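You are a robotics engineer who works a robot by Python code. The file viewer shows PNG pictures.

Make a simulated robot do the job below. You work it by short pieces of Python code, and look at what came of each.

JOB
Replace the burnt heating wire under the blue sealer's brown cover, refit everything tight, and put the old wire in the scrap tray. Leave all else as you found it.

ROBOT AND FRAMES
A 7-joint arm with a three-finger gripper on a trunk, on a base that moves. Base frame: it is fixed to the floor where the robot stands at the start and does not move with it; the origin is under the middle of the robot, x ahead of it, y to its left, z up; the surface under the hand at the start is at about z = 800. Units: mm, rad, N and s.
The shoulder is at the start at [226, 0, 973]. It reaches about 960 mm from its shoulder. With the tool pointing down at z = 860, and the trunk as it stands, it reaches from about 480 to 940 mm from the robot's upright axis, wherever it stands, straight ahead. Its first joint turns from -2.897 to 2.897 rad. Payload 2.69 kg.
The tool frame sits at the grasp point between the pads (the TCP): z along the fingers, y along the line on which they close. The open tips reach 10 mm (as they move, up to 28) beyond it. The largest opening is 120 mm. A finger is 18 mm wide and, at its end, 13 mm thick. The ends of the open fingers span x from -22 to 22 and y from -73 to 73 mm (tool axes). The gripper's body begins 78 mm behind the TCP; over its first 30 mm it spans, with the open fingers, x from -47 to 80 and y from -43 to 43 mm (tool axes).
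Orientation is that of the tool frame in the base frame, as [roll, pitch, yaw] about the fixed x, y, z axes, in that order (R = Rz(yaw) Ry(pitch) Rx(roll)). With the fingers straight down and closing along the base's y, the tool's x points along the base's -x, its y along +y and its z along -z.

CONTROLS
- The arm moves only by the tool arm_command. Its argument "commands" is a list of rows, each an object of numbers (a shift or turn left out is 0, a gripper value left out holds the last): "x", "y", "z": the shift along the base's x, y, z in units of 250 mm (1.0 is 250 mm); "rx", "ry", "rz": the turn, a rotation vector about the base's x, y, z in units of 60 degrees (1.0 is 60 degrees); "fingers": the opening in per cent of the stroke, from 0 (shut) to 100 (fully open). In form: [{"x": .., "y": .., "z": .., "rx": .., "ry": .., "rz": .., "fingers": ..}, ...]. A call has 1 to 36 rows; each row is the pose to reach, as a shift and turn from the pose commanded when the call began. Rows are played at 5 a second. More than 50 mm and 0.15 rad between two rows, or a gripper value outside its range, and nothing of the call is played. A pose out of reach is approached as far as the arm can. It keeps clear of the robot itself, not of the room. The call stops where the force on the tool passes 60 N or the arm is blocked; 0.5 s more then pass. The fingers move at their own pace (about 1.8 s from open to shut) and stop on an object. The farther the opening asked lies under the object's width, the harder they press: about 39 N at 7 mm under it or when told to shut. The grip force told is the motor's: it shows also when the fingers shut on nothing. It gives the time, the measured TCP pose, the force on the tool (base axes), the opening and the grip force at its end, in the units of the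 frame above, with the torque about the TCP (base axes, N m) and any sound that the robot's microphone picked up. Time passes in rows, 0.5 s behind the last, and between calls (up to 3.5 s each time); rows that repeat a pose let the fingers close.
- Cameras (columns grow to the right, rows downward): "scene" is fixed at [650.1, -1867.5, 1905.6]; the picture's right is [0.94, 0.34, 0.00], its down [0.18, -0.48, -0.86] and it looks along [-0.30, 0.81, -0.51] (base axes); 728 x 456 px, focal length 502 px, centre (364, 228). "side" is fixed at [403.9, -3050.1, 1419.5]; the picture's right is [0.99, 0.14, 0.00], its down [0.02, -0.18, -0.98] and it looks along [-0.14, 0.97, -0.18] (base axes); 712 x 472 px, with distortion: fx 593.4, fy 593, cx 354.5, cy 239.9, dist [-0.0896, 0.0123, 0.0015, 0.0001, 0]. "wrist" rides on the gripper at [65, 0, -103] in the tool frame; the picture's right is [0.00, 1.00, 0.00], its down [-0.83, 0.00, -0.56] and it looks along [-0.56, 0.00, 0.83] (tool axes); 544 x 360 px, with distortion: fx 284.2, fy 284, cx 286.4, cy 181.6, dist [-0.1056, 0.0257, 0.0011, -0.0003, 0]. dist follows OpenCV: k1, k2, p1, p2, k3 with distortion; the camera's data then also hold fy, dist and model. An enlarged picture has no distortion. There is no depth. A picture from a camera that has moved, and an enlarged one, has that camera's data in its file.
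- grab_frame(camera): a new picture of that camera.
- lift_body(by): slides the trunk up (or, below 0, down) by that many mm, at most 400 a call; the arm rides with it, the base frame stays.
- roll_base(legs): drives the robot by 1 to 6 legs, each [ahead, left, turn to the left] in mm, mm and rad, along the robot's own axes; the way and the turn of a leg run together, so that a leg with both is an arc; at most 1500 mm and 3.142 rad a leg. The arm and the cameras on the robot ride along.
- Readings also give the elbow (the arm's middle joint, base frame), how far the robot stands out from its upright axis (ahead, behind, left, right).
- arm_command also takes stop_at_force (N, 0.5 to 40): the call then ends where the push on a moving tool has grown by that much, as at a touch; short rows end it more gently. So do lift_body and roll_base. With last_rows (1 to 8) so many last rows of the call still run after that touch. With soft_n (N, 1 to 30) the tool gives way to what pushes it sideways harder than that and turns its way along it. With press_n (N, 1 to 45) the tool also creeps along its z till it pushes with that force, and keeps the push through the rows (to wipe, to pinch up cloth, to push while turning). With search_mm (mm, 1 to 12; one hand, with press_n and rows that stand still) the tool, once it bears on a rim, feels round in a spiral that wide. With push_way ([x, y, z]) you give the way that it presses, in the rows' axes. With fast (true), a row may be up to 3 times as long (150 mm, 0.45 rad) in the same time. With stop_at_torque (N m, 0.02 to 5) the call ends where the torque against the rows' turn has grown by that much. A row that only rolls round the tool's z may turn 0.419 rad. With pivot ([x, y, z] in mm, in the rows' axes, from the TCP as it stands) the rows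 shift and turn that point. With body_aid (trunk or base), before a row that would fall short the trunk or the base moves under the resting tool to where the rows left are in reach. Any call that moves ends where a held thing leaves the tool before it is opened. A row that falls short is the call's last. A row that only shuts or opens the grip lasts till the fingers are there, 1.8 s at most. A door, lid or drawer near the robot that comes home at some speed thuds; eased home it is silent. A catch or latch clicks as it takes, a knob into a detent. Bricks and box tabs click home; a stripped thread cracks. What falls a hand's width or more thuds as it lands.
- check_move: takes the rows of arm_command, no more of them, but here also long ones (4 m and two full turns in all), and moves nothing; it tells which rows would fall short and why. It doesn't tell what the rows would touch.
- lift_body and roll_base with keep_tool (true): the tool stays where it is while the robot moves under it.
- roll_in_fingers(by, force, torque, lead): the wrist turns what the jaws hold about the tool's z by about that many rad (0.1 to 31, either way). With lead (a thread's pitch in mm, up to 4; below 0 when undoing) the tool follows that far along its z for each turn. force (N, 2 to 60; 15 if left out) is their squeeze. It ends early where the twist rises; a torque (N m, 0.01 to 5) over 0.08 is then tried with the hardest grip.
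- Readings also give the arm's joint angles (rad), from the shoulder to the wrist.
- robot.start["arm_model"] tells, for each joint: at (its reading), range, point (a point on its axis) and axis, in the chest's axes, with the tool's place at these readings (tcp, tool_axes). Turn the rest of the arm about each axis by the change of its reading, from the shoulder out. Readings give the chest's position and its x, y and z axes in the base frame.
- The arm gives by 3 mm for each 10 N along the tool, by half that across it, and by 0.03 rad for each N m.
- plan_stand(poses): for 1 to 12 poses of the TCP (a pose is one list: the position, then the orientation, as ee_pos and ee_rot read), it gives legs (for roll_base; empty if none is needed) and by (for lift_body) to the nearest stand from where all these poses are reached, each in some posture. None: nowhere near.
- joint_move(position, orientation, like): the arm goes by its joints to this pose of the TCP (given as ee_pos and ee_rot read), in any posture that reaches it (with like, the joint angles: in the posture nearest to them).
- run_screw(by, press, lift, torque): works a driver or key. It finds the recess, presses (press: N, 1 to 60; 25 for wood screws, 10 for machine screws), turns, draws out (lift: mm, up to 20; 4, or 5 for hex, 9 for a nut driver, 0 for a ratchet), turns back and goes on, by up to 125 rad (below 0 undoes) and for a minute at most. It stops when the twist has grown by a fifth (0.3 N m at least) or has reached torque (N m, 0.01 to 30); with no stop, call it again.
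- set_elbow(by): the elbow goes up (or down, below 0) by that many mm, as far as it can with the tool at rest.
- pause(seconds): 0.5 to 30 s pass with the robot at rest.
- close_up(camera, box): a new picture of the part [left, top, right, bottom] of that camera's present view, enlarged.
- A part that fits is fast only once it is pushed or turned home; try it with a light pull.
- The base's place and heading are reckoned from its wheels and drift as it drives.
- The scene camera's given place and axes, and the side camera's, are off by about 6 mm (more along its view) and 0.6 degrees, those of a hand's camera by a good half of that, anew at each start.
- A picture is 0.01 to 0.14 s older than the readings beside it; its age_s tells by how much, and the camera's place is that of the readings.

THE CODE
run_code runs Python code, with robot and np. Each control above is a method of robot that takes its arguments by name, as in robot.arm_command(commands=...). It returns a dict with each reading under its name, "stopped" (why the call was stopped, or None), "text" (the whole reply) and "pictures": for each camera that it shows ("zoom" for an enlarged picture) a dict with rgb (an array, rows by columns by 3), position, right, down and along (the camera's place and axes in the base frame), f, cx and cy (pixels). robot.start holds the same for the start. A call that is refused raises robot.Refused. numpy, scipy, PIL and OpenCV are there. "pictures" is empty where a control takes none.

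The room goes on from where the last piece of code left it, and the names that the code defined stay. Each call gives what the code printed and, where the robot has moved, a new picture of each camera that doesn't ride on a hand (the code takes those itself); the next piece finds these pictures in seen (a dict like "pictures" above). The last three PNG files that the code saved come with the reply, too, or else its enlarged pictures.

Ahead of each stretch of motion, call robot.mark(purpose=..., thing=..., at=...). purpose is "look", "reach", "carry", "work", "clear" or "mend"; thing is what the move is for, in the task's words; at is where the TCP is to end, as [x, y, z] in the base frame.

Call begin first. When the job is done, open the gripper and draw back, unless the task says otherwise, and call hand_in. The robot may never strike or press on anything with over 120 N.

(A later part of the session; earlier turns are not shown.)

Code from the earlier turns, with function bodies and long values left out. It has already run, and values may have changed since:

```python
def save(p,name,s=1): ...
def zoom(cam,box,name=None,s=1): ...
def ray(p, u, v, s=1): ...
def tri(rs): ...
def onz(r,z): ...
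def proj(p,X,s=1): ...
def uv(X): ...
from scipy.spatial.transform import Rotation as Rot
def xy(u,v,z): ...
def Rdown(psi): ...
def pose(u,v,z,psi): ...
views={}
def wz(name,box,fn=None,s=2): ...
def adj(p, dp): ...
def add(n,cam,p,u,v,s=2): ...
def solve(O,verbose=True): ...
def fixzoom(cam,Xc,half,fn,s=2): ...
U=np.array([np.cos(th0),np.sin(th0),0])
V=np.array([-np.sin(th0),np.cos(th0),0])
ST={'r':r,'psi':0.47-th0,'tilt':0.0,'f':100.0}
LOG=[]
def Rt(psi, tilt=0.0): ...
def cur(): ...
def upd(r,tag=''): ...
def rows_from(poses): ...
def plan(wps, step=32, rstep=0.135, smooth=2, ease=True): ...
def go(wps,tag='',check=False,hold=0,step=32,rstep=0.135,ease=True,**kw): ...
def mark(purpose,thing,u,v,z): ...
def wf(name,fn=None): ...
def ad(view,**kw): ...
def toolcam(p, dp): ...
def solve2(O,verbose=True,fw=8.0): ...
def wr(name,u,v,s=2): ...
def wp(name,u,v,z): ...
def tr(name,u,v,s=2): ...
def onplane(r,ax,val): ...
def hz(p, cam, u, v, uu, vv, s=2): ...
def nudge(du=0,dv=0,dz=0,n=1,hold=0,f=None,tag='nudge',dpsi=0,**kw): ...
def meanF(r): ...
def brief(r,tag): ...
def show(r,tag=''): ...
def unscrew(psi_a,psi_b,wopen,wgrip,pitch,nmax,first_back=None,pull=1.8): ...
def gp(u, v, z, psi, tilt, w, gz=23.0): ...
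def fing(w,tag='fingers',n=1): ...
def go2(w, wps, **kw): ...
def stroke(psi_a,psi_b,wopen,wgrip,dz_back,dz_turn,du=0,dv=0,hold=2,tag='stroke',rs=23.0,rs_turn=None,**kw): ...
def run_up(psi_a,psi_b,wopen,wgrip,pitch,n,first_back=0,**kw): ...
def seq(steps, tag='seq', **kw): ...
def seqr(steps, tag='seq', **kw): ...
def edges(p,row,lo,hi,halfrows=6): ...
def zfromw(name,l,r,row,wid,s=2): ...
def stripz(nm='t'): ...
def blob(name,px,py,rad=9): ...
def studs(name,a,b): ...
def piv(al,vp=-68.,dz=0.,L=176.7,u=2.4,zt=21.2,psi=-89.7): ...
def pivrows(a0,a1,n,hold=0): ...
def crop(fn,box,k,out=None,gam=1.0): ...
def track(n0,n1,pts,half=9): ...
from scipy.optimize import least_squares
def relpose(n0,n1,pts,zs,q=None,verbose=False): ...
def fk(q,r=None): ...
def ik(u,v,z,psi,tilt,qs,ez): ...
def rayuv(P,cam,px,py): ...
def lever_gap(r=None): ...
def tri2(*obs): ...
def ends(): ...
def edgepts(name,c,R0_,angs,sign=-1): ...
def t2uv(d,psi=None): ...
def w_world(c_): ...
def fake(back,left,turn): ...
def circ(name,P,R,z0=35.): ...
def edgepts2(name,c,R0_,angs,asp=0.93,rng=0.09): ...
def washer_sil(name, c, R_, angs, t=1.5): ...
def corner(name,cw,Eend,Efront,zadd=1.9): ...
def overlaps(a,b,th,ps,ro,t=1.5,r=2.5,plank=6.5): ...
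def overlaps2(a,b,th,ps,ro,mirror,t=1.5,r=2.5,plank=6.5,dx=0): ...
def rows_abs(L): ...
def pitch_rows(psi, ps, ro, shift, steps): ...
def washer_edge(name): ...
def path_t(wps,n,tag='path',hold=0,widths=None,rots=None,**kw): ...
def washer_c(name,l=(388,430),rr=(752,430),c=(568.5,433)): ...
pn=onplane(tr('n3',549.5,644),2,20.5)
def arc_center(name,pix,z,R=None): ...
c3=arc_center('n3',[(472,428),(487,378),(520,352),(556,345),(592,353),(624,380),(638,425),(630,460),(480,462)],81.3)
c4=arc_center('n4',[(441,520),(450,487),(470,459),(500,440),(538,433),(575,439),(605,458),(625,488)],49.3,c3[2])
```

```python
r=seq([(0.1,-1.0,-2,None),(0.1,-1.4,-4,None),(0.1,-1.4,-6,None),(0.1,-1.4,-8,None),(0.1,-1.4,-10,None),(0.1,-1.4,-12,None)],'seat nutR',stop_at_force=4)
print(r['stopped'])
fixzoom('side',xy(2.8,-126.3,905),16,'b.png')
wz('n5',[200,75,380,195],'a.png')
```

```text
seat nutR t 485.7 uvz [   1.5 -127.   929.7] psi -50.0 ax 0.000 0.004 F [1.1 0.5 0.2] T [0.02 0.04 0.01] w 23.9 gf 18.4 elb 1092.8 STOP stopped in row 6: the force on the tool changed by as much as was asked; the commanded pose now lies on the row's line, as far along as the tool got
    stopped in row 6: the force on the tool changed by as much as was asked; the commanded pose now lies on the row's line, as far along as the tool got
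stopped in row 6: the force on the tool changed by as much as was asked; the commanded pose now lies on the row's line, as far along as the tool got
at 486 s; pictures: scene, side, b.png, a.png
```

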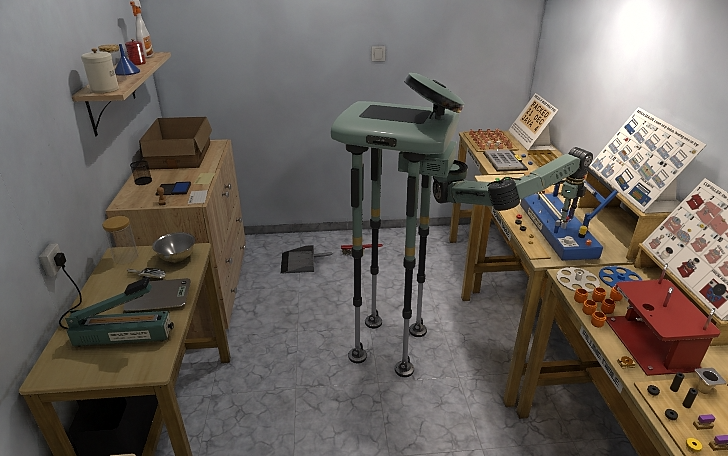

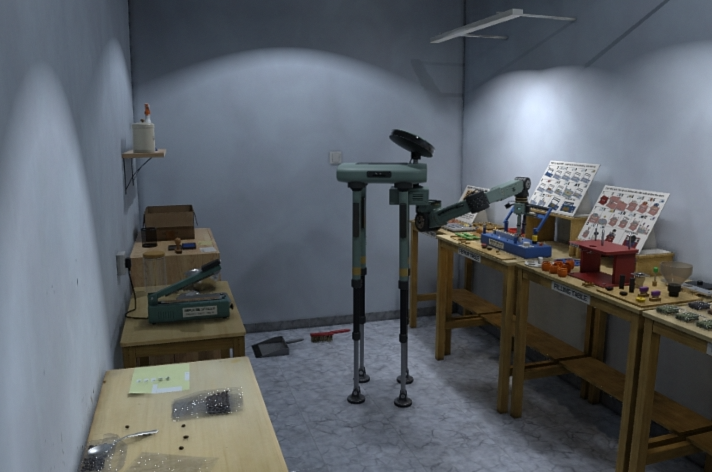

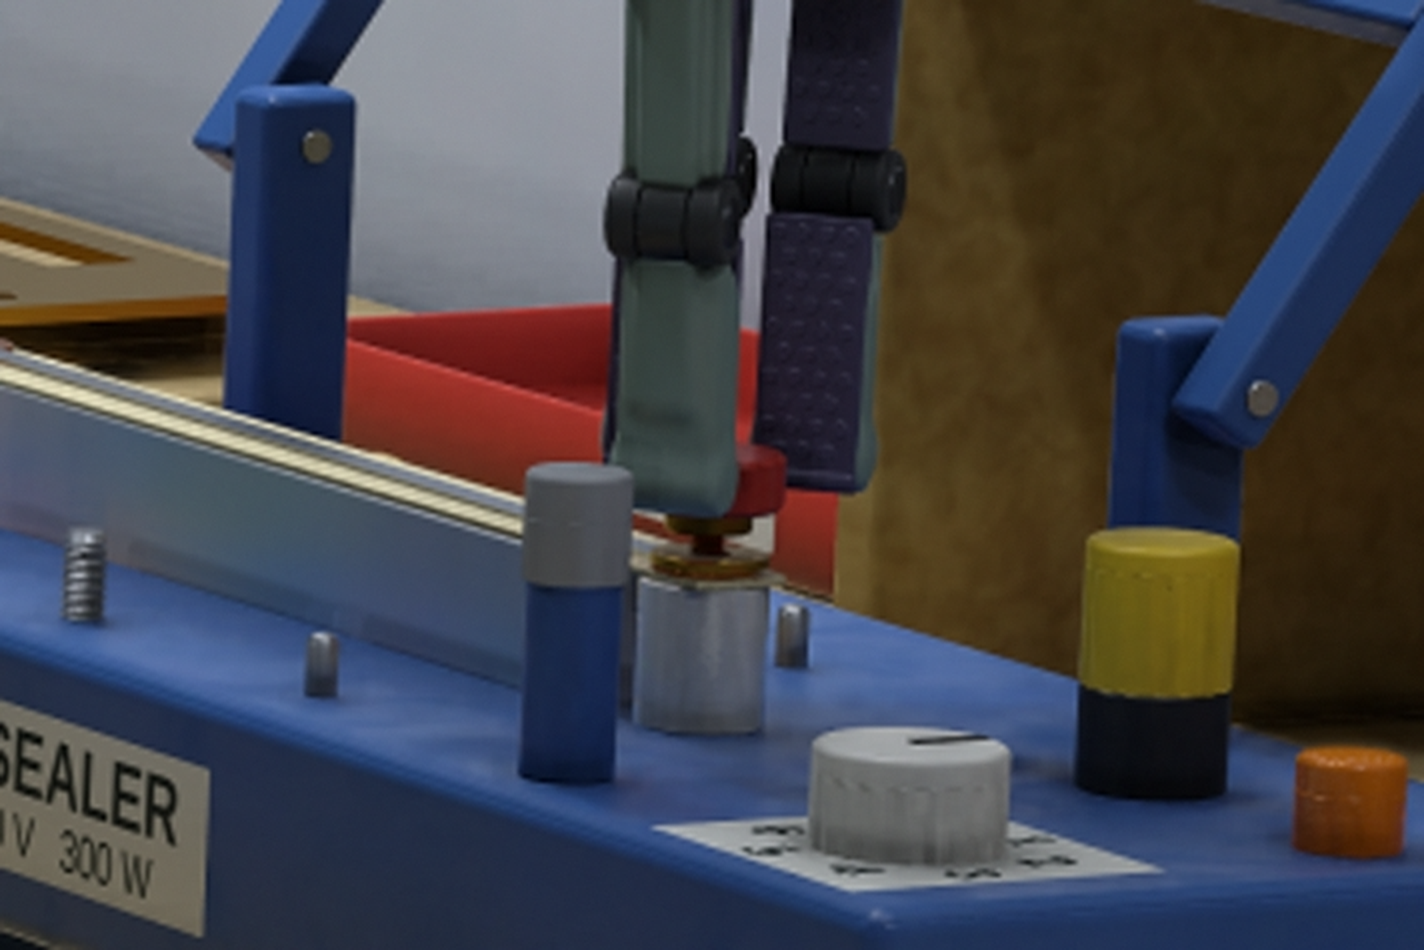

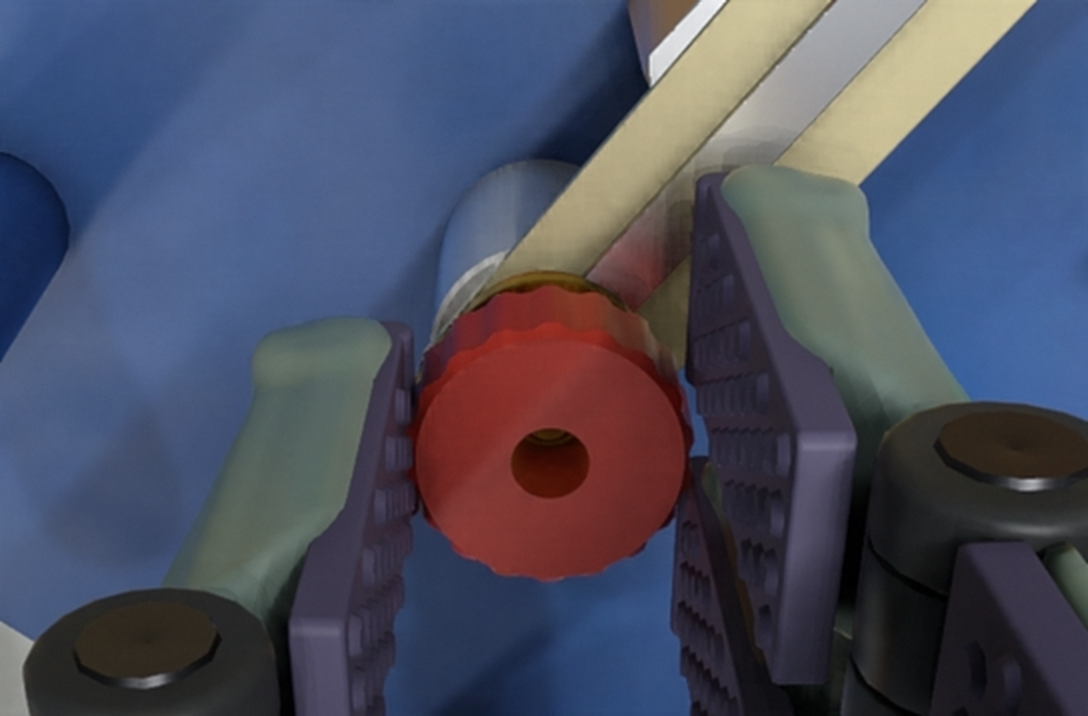

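```python
mark('work','right red nut',1.8,-127,923)
r=stroke(-50,-270,31,20,-0.8,-1.0,hold=2,tag='t1',stop_at_torque=0.2)
print(r['stopped'],meanF(r))
fixzoom('side',xy(2.8,-126.3,905),16,'b.png')
wz('n6',[200,75,380,195],'a.png')
```

```text
t1 t 488.4 uvz [   0.8 -128.6  927.8] psi -270.4 ax 0.001 -0.004 F [-0.5 -2.4  2.5] T [-0.06  0.01 -0.01] w 23.9 gf 17.6 elb 1108.8 
None [-0.45 -2.45  2.49]
at 488 s; pictures: scene, side, b.png, a.png
```

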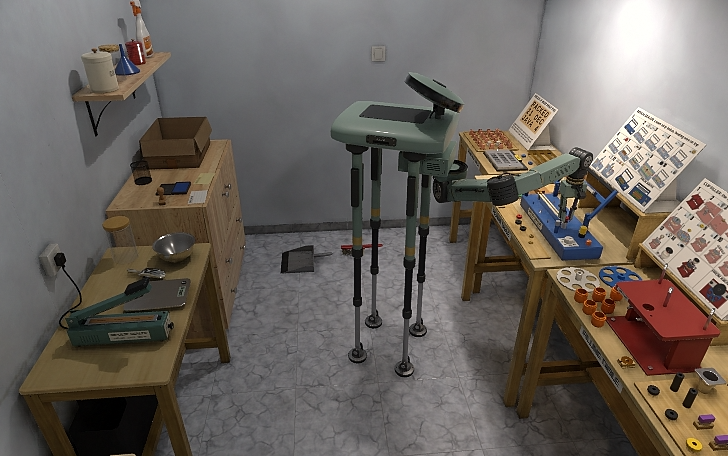

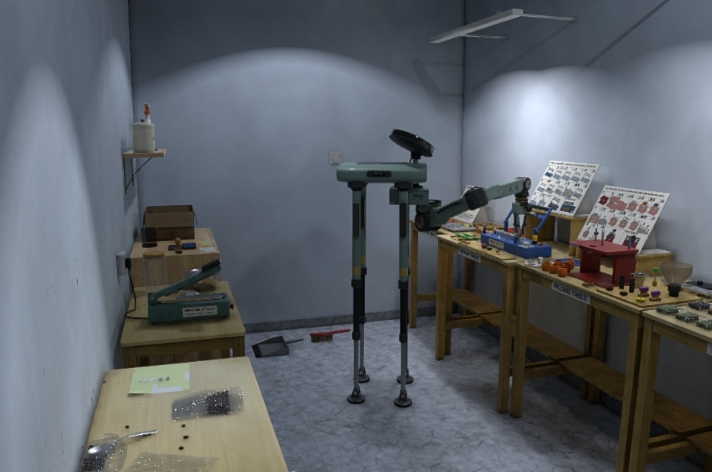

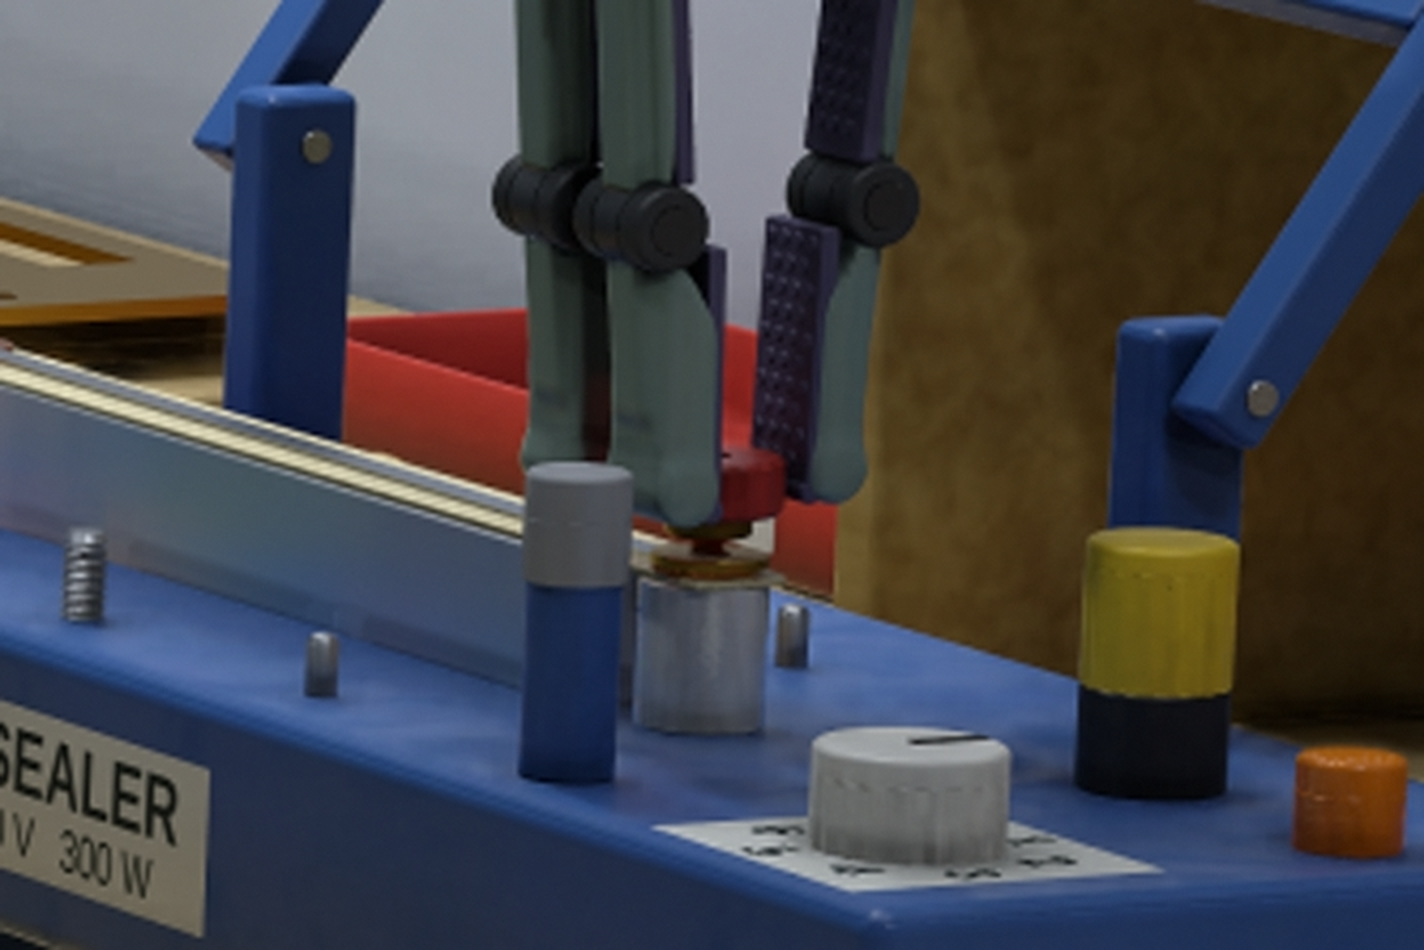

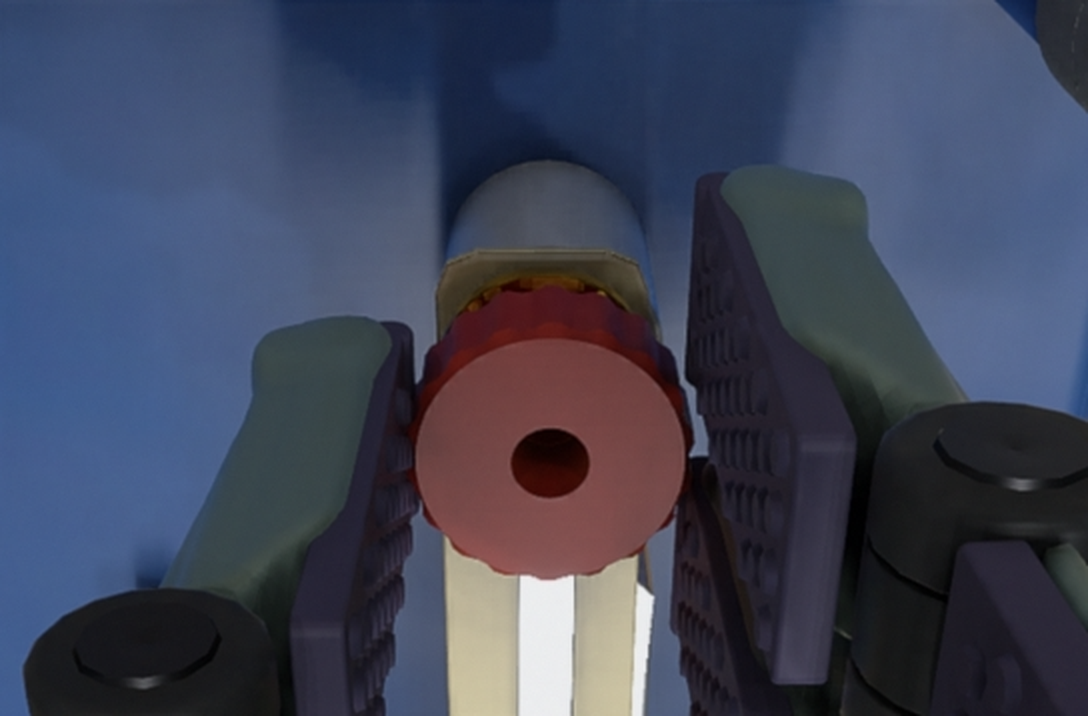

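```python
for k in range(6):
    r=stroke(-50,-270,31,20.5,-0.6 if k==0 else 0.0,-0.9,hold=1,tag='t%d'%(k+2),stop_at_torque=0.12)
    if r['stopped']: break
fixzoom('side',xy(2.8,-126.3,905),16,'b.png')
wz('n7',[200,75,380,195],'a.png')
```

```text
t2 t 494.7 uvz [   2.9 -127.9  925.6] psi -269.8 ax 0.002 0.005 F [0.8 1.5 0.5] T [0.04 0.01 0.03] w 23.9 gf 14.6 elb 1104.6 
t3 t 500.5 uvz [   3.2 -127.7  924.6] psi -270.0 ax -0.001 0.001 F [ 4.1 -2.4  1.3] T [-0.06 -0.01  0.04] w 23.9 gf 14.4 elb 1104.6 
t4 t 506.8 uvz [   2.7 -127.7  923.1] psi -269.8 ax -0.001 0.002 F [-0.3  0.8  0.3] T [ 0.   -0.01  0.01] w 23.6 gf 14.7 elb 1106.2 
t5 t 512.9 uvz [   3.4 -127.3  922.7] psi -270.3 ax -0.004 0.001 F [ 0.2 -1.3  3.9] T [-0.02 -0.08  0.05] w 24.0 gf 14.8 elb 1108.0 
t6 t 518.7 uvz [   3.8 -128.1  922. ] psi -269.9 ax 0.003 0.001 F [ 3.4  0.2 -0.3] T [-0.04 -0.05  0.03] w 24.0 gf 14.5 elb 1105.5 
t7 t 524.0 uvz [   1.5 -126.3  918.9] psi -185.0 ax -0.002 -0.000 F [0.6 0.7 0.2] T [ 0.03 -0.04 -0.05] w 23.7 gf 13.8 elb 1107.8 STOP stopped in row 21: the torque grew by the amount asked; the commanded pose is now the measured one
    stopped in row 21: the torque grew by the amount asked; the commanded pose is now the measured one
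at 524 s; pictures: scene, side, b.png, a.png
```

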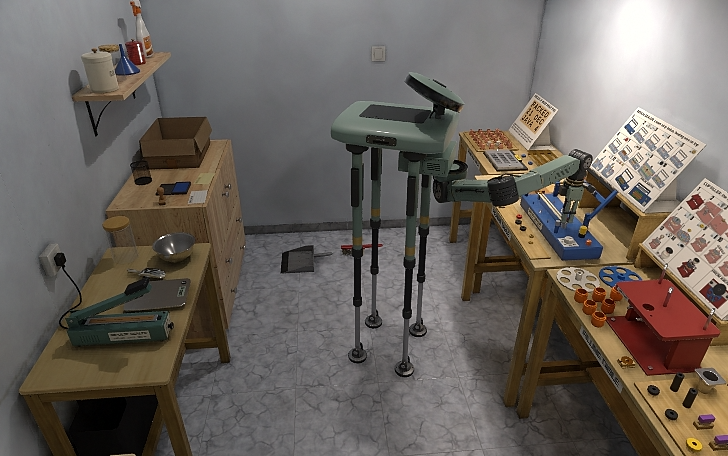

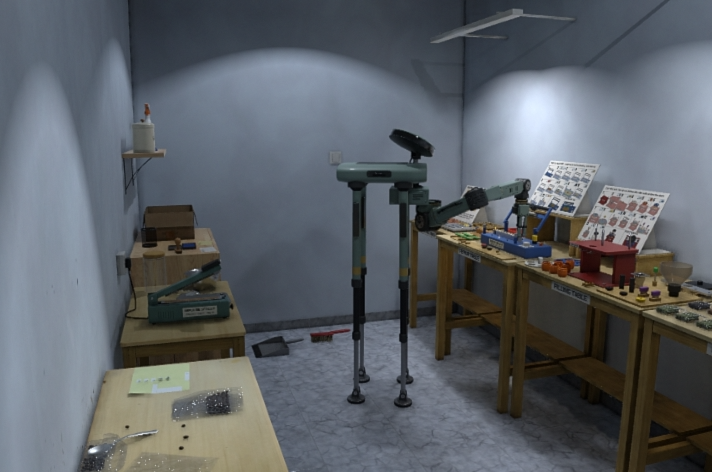

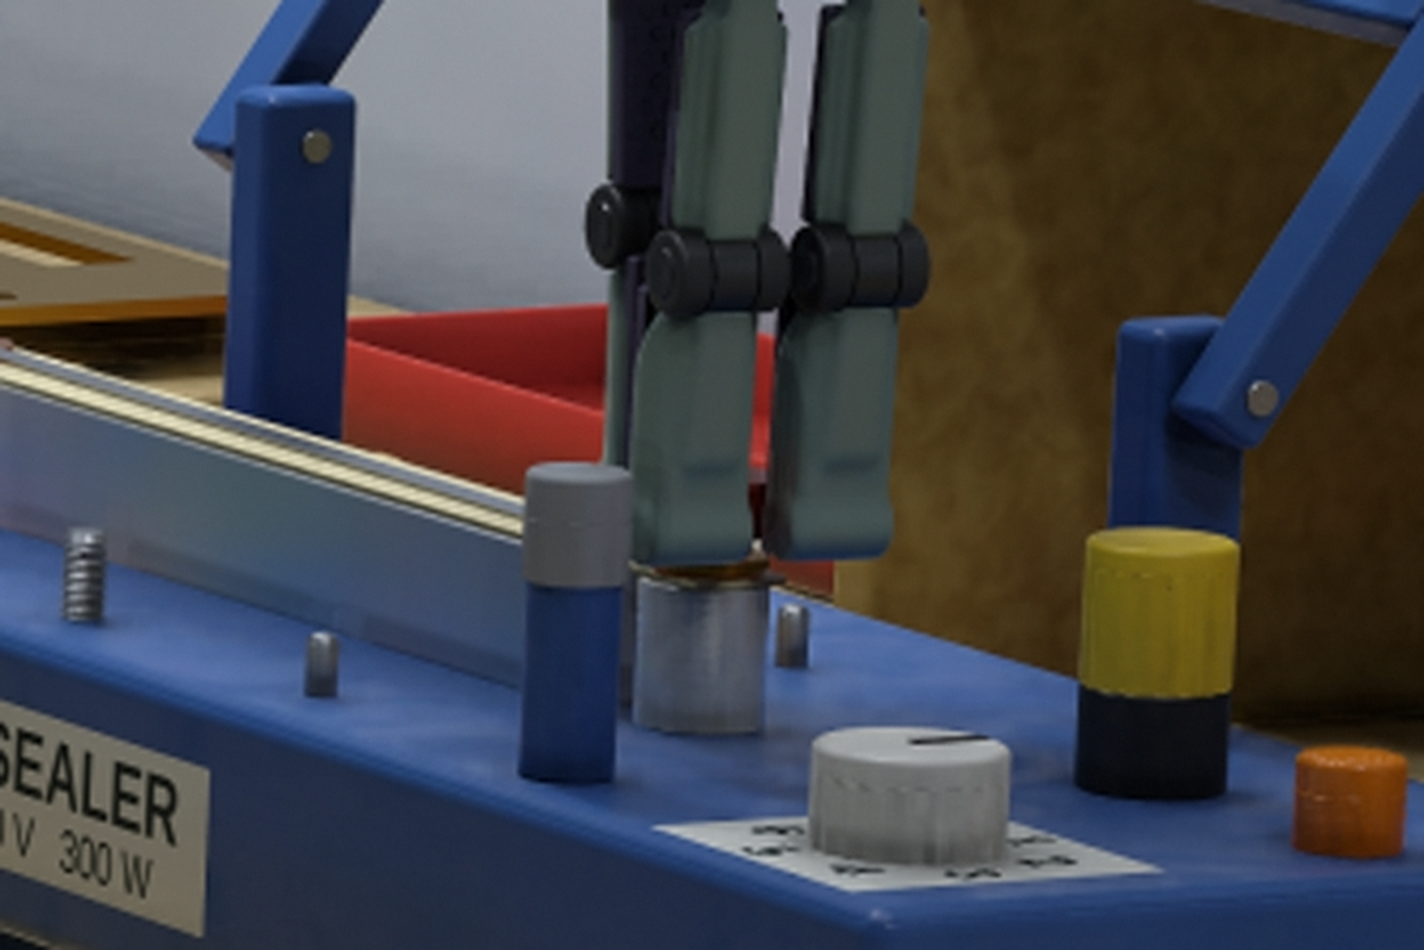

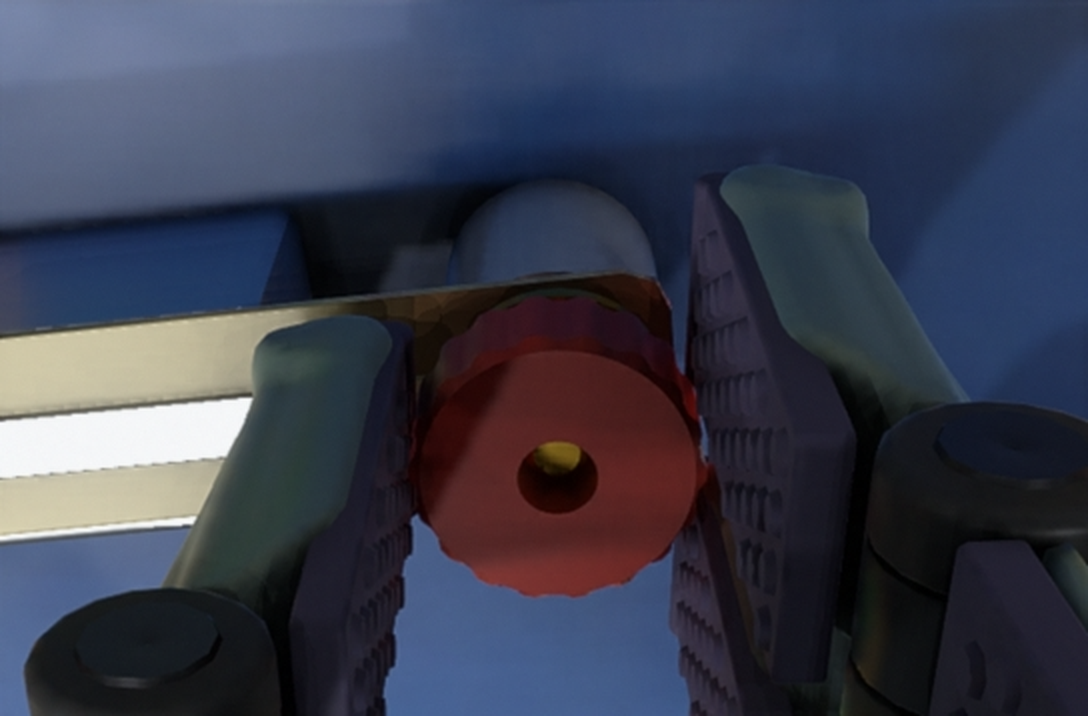

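```python
def twist(dpsi,n,w=None,pre=0,hold=2,dz=0.0,tag='twist',**kw):
    p=np.degrees(ST['psi']);rows=[]
    o=-Rt(ST['psi'],ST['tilt']).apply([0,0,23.]);o[2]=0
    def row(a,z):
        e=Rot.from_rotvec([0,0,np.radians(a)]).apply(o)-o
        d=dict(x=float(e[0]/250),y=float(e[1]/250),z=float(z/250),rz=float(a/60))
        if w is not None: d['fingers']=w/1.2;ST['f']=w/1.2
        rows.append(d)
    for k in range(pre): row(0,0)
    for k in range(1,n+1): row(dpsi*k/n,dz*k/n)
    rows+=[rows[-1]]*hold
    r=robot.arm_command(commands=rows,**kw);ST['psi']=np.radians(p+dpsi)
    return upd(r,tag)
r=twist(-16,4,w=12,pre=1,tag='tight1',stop_at_torque=0.4)
print(r['text'][:400])
wz('n8',[200,75,380,195],'a.png')
```

```text
tight1 t 526.2 uvz [   1.7 -126.4  918.8] psi -200.8 ax -0.001 0.002 F [ 0.2  0.5 -0.1] T [ 0.08 -0.05  0.11] w 23.7 gf 36.8 elb 1101.6 
clock: 526.2
ee_pos: [825.4, 47.2, 918.8]
ee_rot: [-3.14, 0.002, 0.074]
contact_force: [0.9, 0.4, 0.3]
mean force: [-0.06, 0.51, -0.09]
ft_torque: [0.09, -0.01, 0.11]
gripper_width: 23.7
gripper_force: 36.8
joint angles: [0.934, 1.946, -1.375, 1.763, -1.162, 1.679, 0.836]
elbow: [584.0, -216.8, 1101.6]
joints allow a turn about the tool's z of: [2.269, -3.84]
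trunk travel left (down, up): [-541.0,
at 526 s; pictures: scene, side, a.png
```

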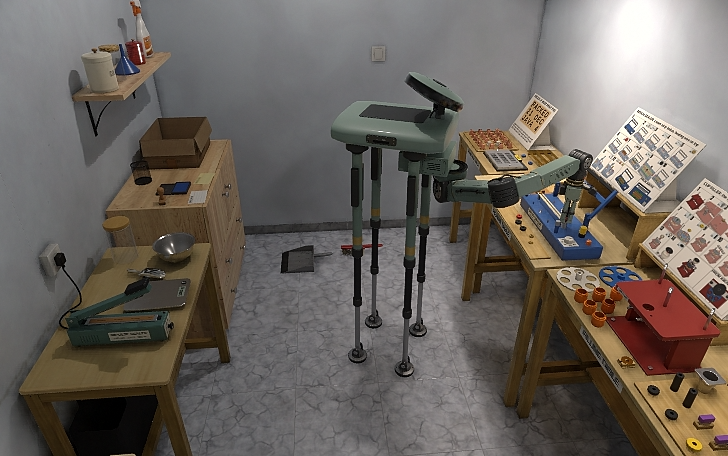

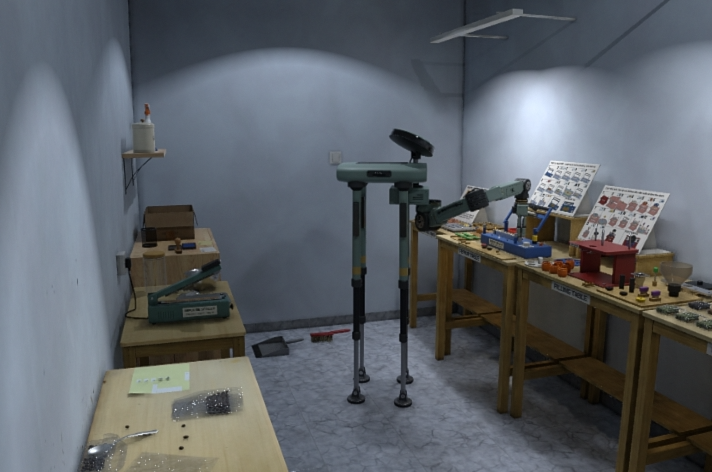

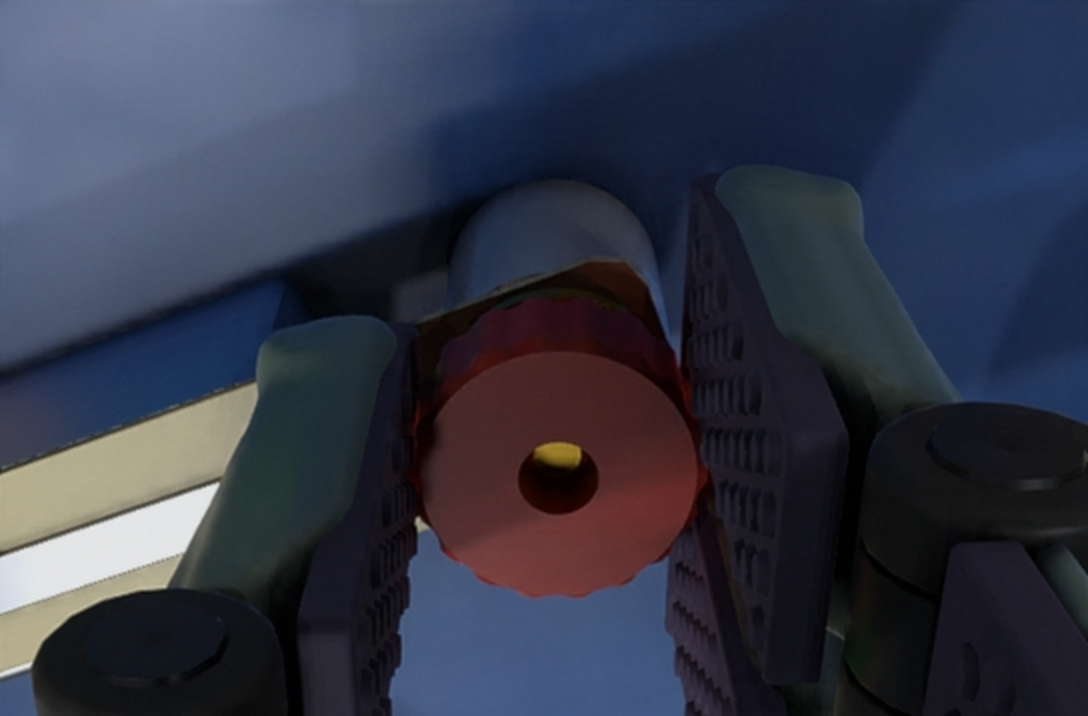

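```python
r=twist(-64,16,tag='tight2',stop_at_torque=0.3)
print(r['text'][:300])
wz('n9',[200,75,380,195],'a.png')
```

```text
tight2 t 530.1 uvz [   1.7 -127.   918.4] psi -231.2 ax -0.001 -0.002 F [-1.3  0.3  0.2] T [-0.06 -0.01 -0.24] w 23.7 gf 36.6 elb 1102.8 STOP stopped in row 9: the torque grew by the amount asked; the commanded pose is now the measured one
    stopped in row 9: the torque grew by the amount asked; the commanded pose is now the measured one
clock: 530.1
ee_pos: [825.6, 46.7, 918.4]
ee_rot: [3.139, -0.001, -0.456]
contact_force: [-1.3, -0.3, 0.2]
ft_torque: [-0.05, -0.03, -0.24]
gripper_width: 23.7
gripper_force: 36.6
joint angles: [0.934, 1.953, -1.377, 1.761, -1.159, 1.679, 1.367]
elbow: [580.9, -214.9, 1102.8]
joints allow a turn abo
at 530 s; pictures: scene, side, a.png
```

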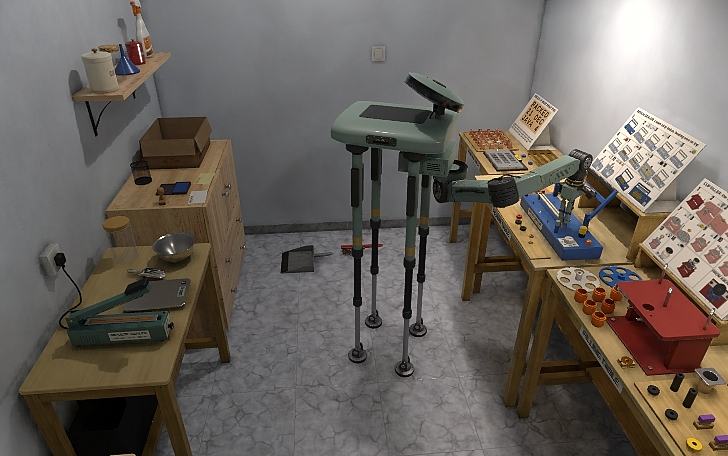

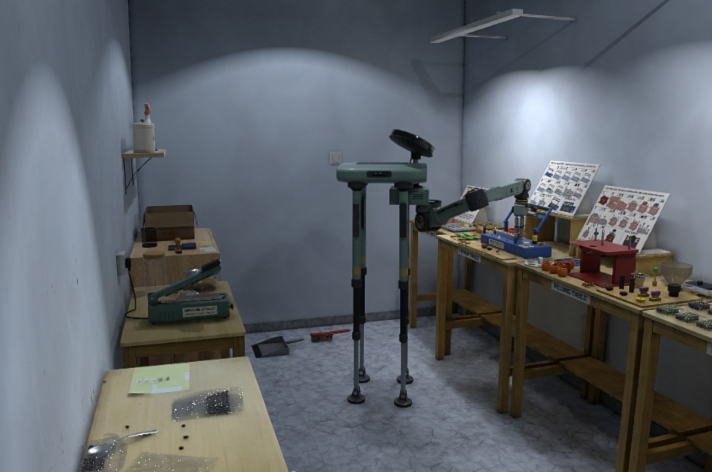

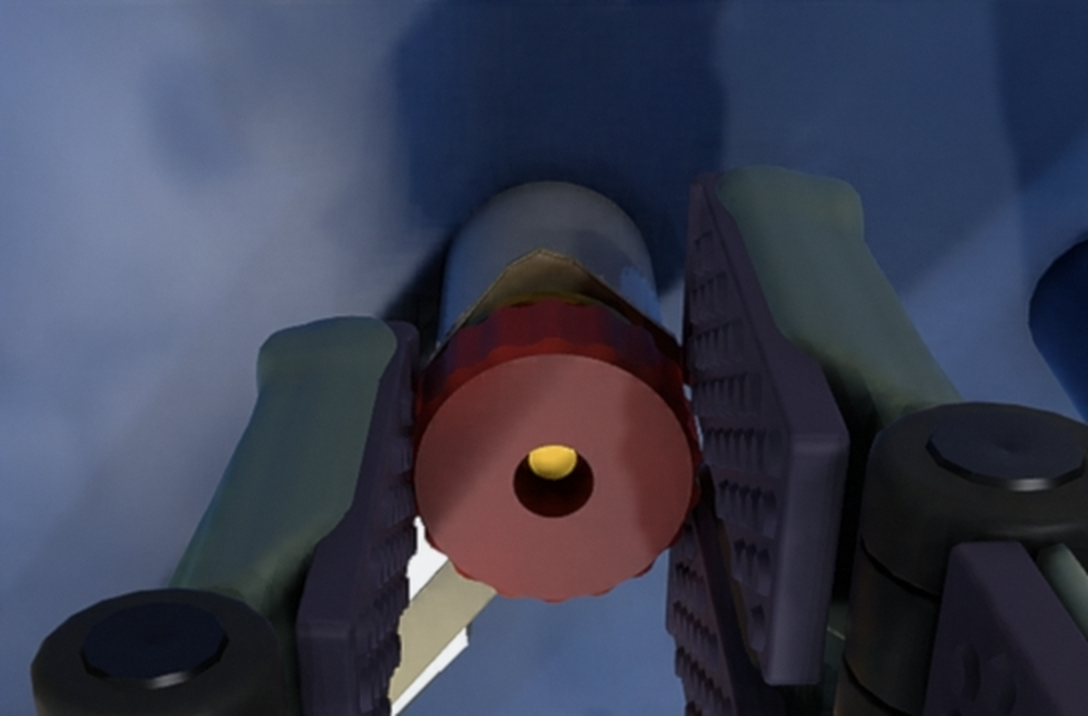

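```python
r=twist(-13,4,tag='tight3',hold=2)
print(r['text'][:300])
wz('n10',[200,75,380,195],'a.png')
```

```text
tight3 t 531.3 uvz [   1.7 -126.8  919.9] psi -242.7 ax -0.002 -0.007 F [ 0.2 -1.1  0.2] T [-0.02  0.07  0.48] w 23.7 gf 36.2 elb 1111.6 
clock: 531.3
ee_pos: [825.6, 46.9, 919.9]
ee_rot: [3.137, -0.005, -0.656]
contact_force: [1.2, -0.7, -0.6]
mean force: [0.63, -0.91, 0.17]
ft_torque: [-0.05, 0.05, 0.48]
gripper_width: 23.7
gripper_force: 36.2
joint angles: [0.939, 1.981, -1.398, 1.761, -1.138, 1.653, 1.557]
elbow: [576.4, -212.4, 1
at 531 s; pictures: scene, side, a.png
```

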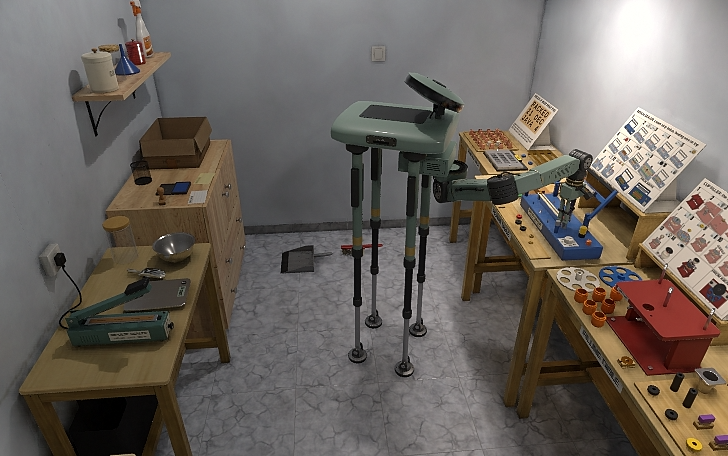

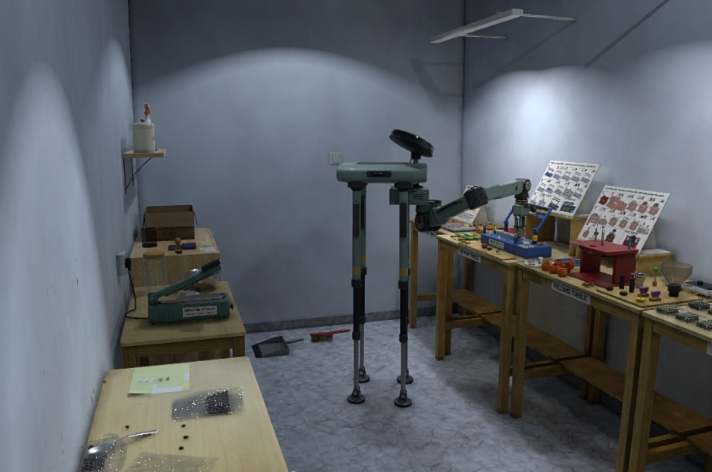

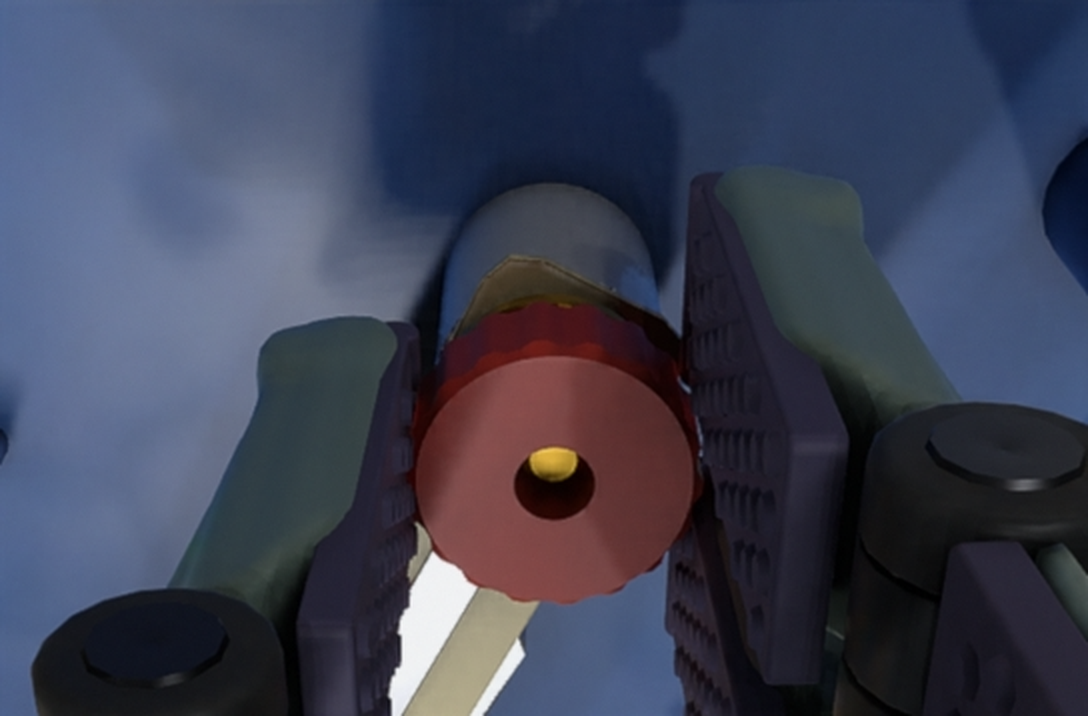

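```python
i1=[i for i,(t,l) in enumerate(LOG) if t=='carry'][-1]
for t,l in LOG[i1-22:i1]:
    R=Rot.from_euler('xyz',l['ee_rot']);x=R.apply([1,0,0]);ps=-90-np.degrees(np.arctan2(x@U,x@V))
    print(t,l['clock'],np.round(uv(np.array(l['ee_pos'])),1),round(ps,1),l['gripper_width'],l['gripper_force'],l.get('mean force',l['contact_force']),(l['stopped'] or '')[:30])
fixzoom('scene',xy(-140,-190,810),30,'b.png')
```

```text
pinch washer 434.0 [-133.3 -149.9  837.1] -90.0 15.0 0.1 [0.16, 0.26, 3.7] 
press plank 435.6 [-134.1 -149.1  836.6] -90.1 23.9 0.1 [0.49, 0.33, 7.37] 
pinch washer 437.2 [-134.7 -149.2  836.2] -90.1 18.4 7.5 [-2.27, -0.65, 8.08] 
lift washer 438.6 [-133.8 -147.2  840.2] -90.1 15.4 0.0 [0.0, 0.1, 0.3] stopped in row 5: the held thi
over washer 2 440.7 [-134.  -232.6  845.8] -134.9 24.6 0.1 [-0.3, -0.4, -0.7] 
cage washer 442.3 [-129.6 -231.5  836.6] -139.9 18.8 0.0 [-0.1, 0.5, -0.4] 
slide washer 443.4 [-129.9 -231.6  836.1] -139.9 18.8 0.1 [1.0, 0.1, 1.5] stopped in row 1: the force on
slide washer 445.7 [-159.9 -245.   837.3] -139.9 18.8 0.0 [-0.3, 0.1, 0.0] 
lift 447.0 [-150.6 -237.5  853.9] -139.9 25.2 0.0 [-0.1, -0.7, -0.1] 
base 451.2 [-154.2 -241.3  854.6] -140.4 25.2 0.0 [0.6, -0.3, -0.8] 
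to washer 452.3 [-150.3 -234.5  838.3] -140.4 24.3 0.0 [0.1, -0.3, 0.3] 
cage 453.1 [-149.1 -234.5  835.3] -140.4 18.4 2.6 [-0.8, -1.1, 1.7] 
slide washer 455.9 [-169.7 -248.6  837.6] -140.6 17.0 0.1 [0.0, 0.9, 2.0] 
cage 457.7 [-167.1 -245.8  835.8] -140.4 19.5 1.0 [-0.8, 0.5, 1.5] 
snug 458.8 [-166.5 -245.6  835.7] -140.4 18.4 0.1 [-0.7, -0.6, 2.5] 
slide washer 460.5 [-172.6 -250.9  836.4] -140.5 18.4 0.0 [1.2, 2.3, 4.3] 
slide washer 461.6 [-174.5 -253.   836.2] -140.5 18.9 0.5 [0.4, 0.2, -1.2] 
slide washer 462.4 [-175.6 -254.7  835.9] -145.8 18.9 0.3 [0.4, -0.1, 0.2] 
pitch 464.4 [-178.8 -257.7  834.4] -145.7 24.3 0.1 [0.2, 0.4, -0.5] 
down 465.3 [-178.  -259.2  834. ] -145.7 25.1 0.4 [-0.65, -0.64, 1.57] 
close 466.9 [-178.3 -258.8  834.2] -146.1 18.6 10.5 [-0.48, 0.14, 0.81] 
lift 468.1 [-160.  -247.1  858. ] -146.1 18.6 11.2 [-0.2, -0.7, -0.5] 
at 531 s; pictures: b.png
```

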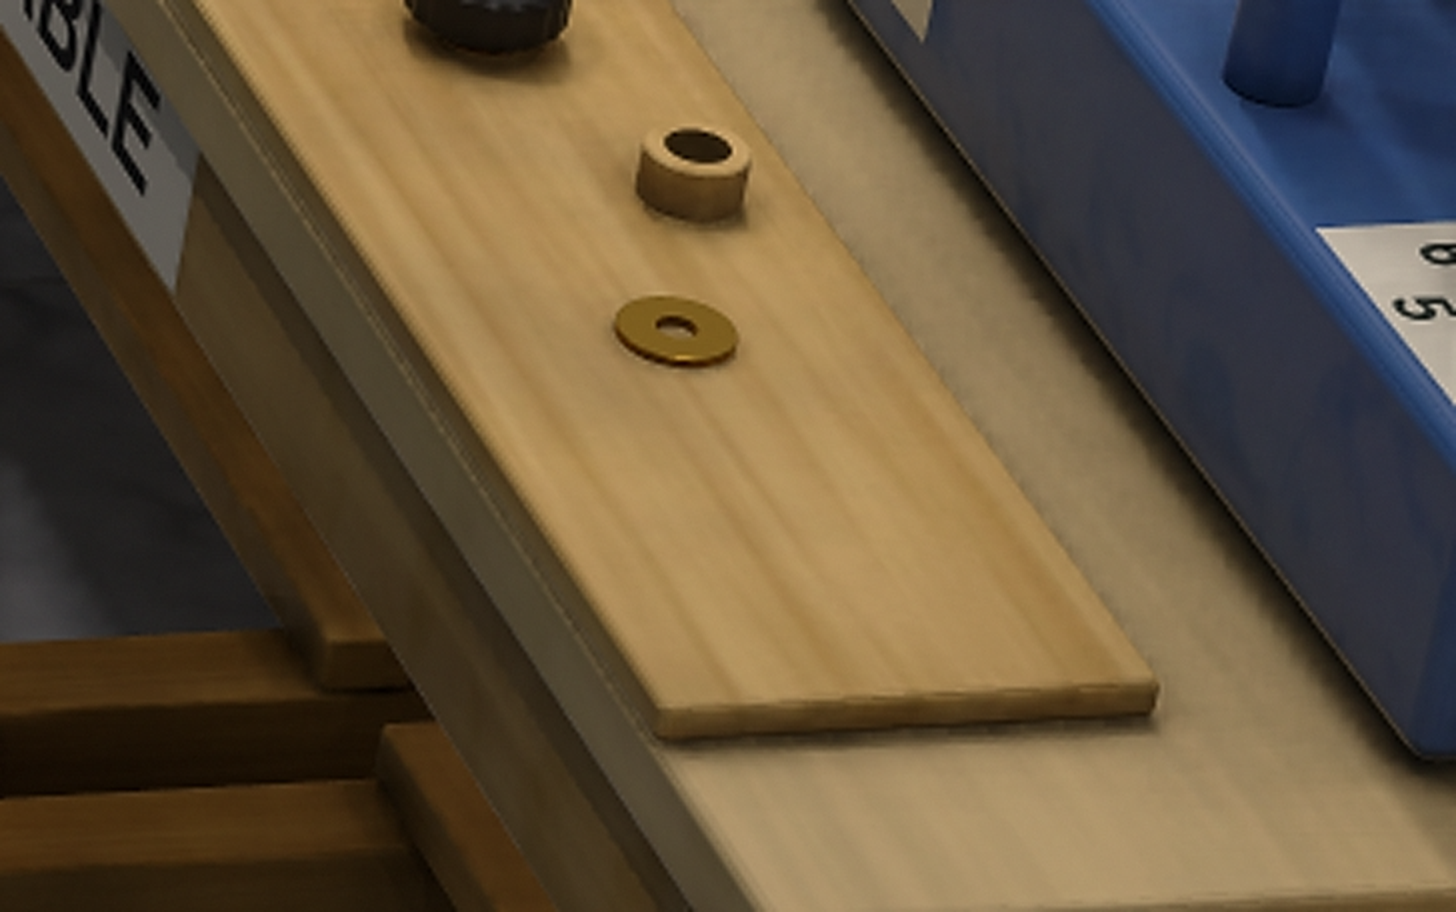

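```python
mark('clear','right red nut',1.7,-126.8,945)
r=seq([(0,0,0,31),(0,0,0,31),(0,0,10,31),(0,0,24,31)],'rel')
wz('n11',[200,75,380,195],'c.png')
mark('reach','left washer',-133.5,-149,847)
wps=[(-30,-132,958,-232,0,29),(-85,-141,950,-216,0,27),(-128,-148,895,-204,0,26),(-133.5,-149,847,-201,0,26)]
go(wps,check=True)
r=go(wps,'to washer L')
wf('e1','a.png');wz('e1z',[235,100,345,175],'b.png')
```

```text
rel t 532.7 uvz [   4.7 -126.4  944.3] psi -243.7 ax -0.001 -0.004 F [ 0.9 -0.1  0.5] T [0.   0.05 0.03] w 30.9 gf 0.1 elb 1122.0 
9 every row is in reach
to washer L t 534.9 uvz [-134.  -149.3  845. ] psi -201.1 ax -0.002 -0.003 F [0.4 0.2 0.8] T [-0.02 -0.01 -0.01] w 26.1 gf 0.0 elb 1042.7
at 535 s; pictures: scene, side, c.png, a.png, b.png
```

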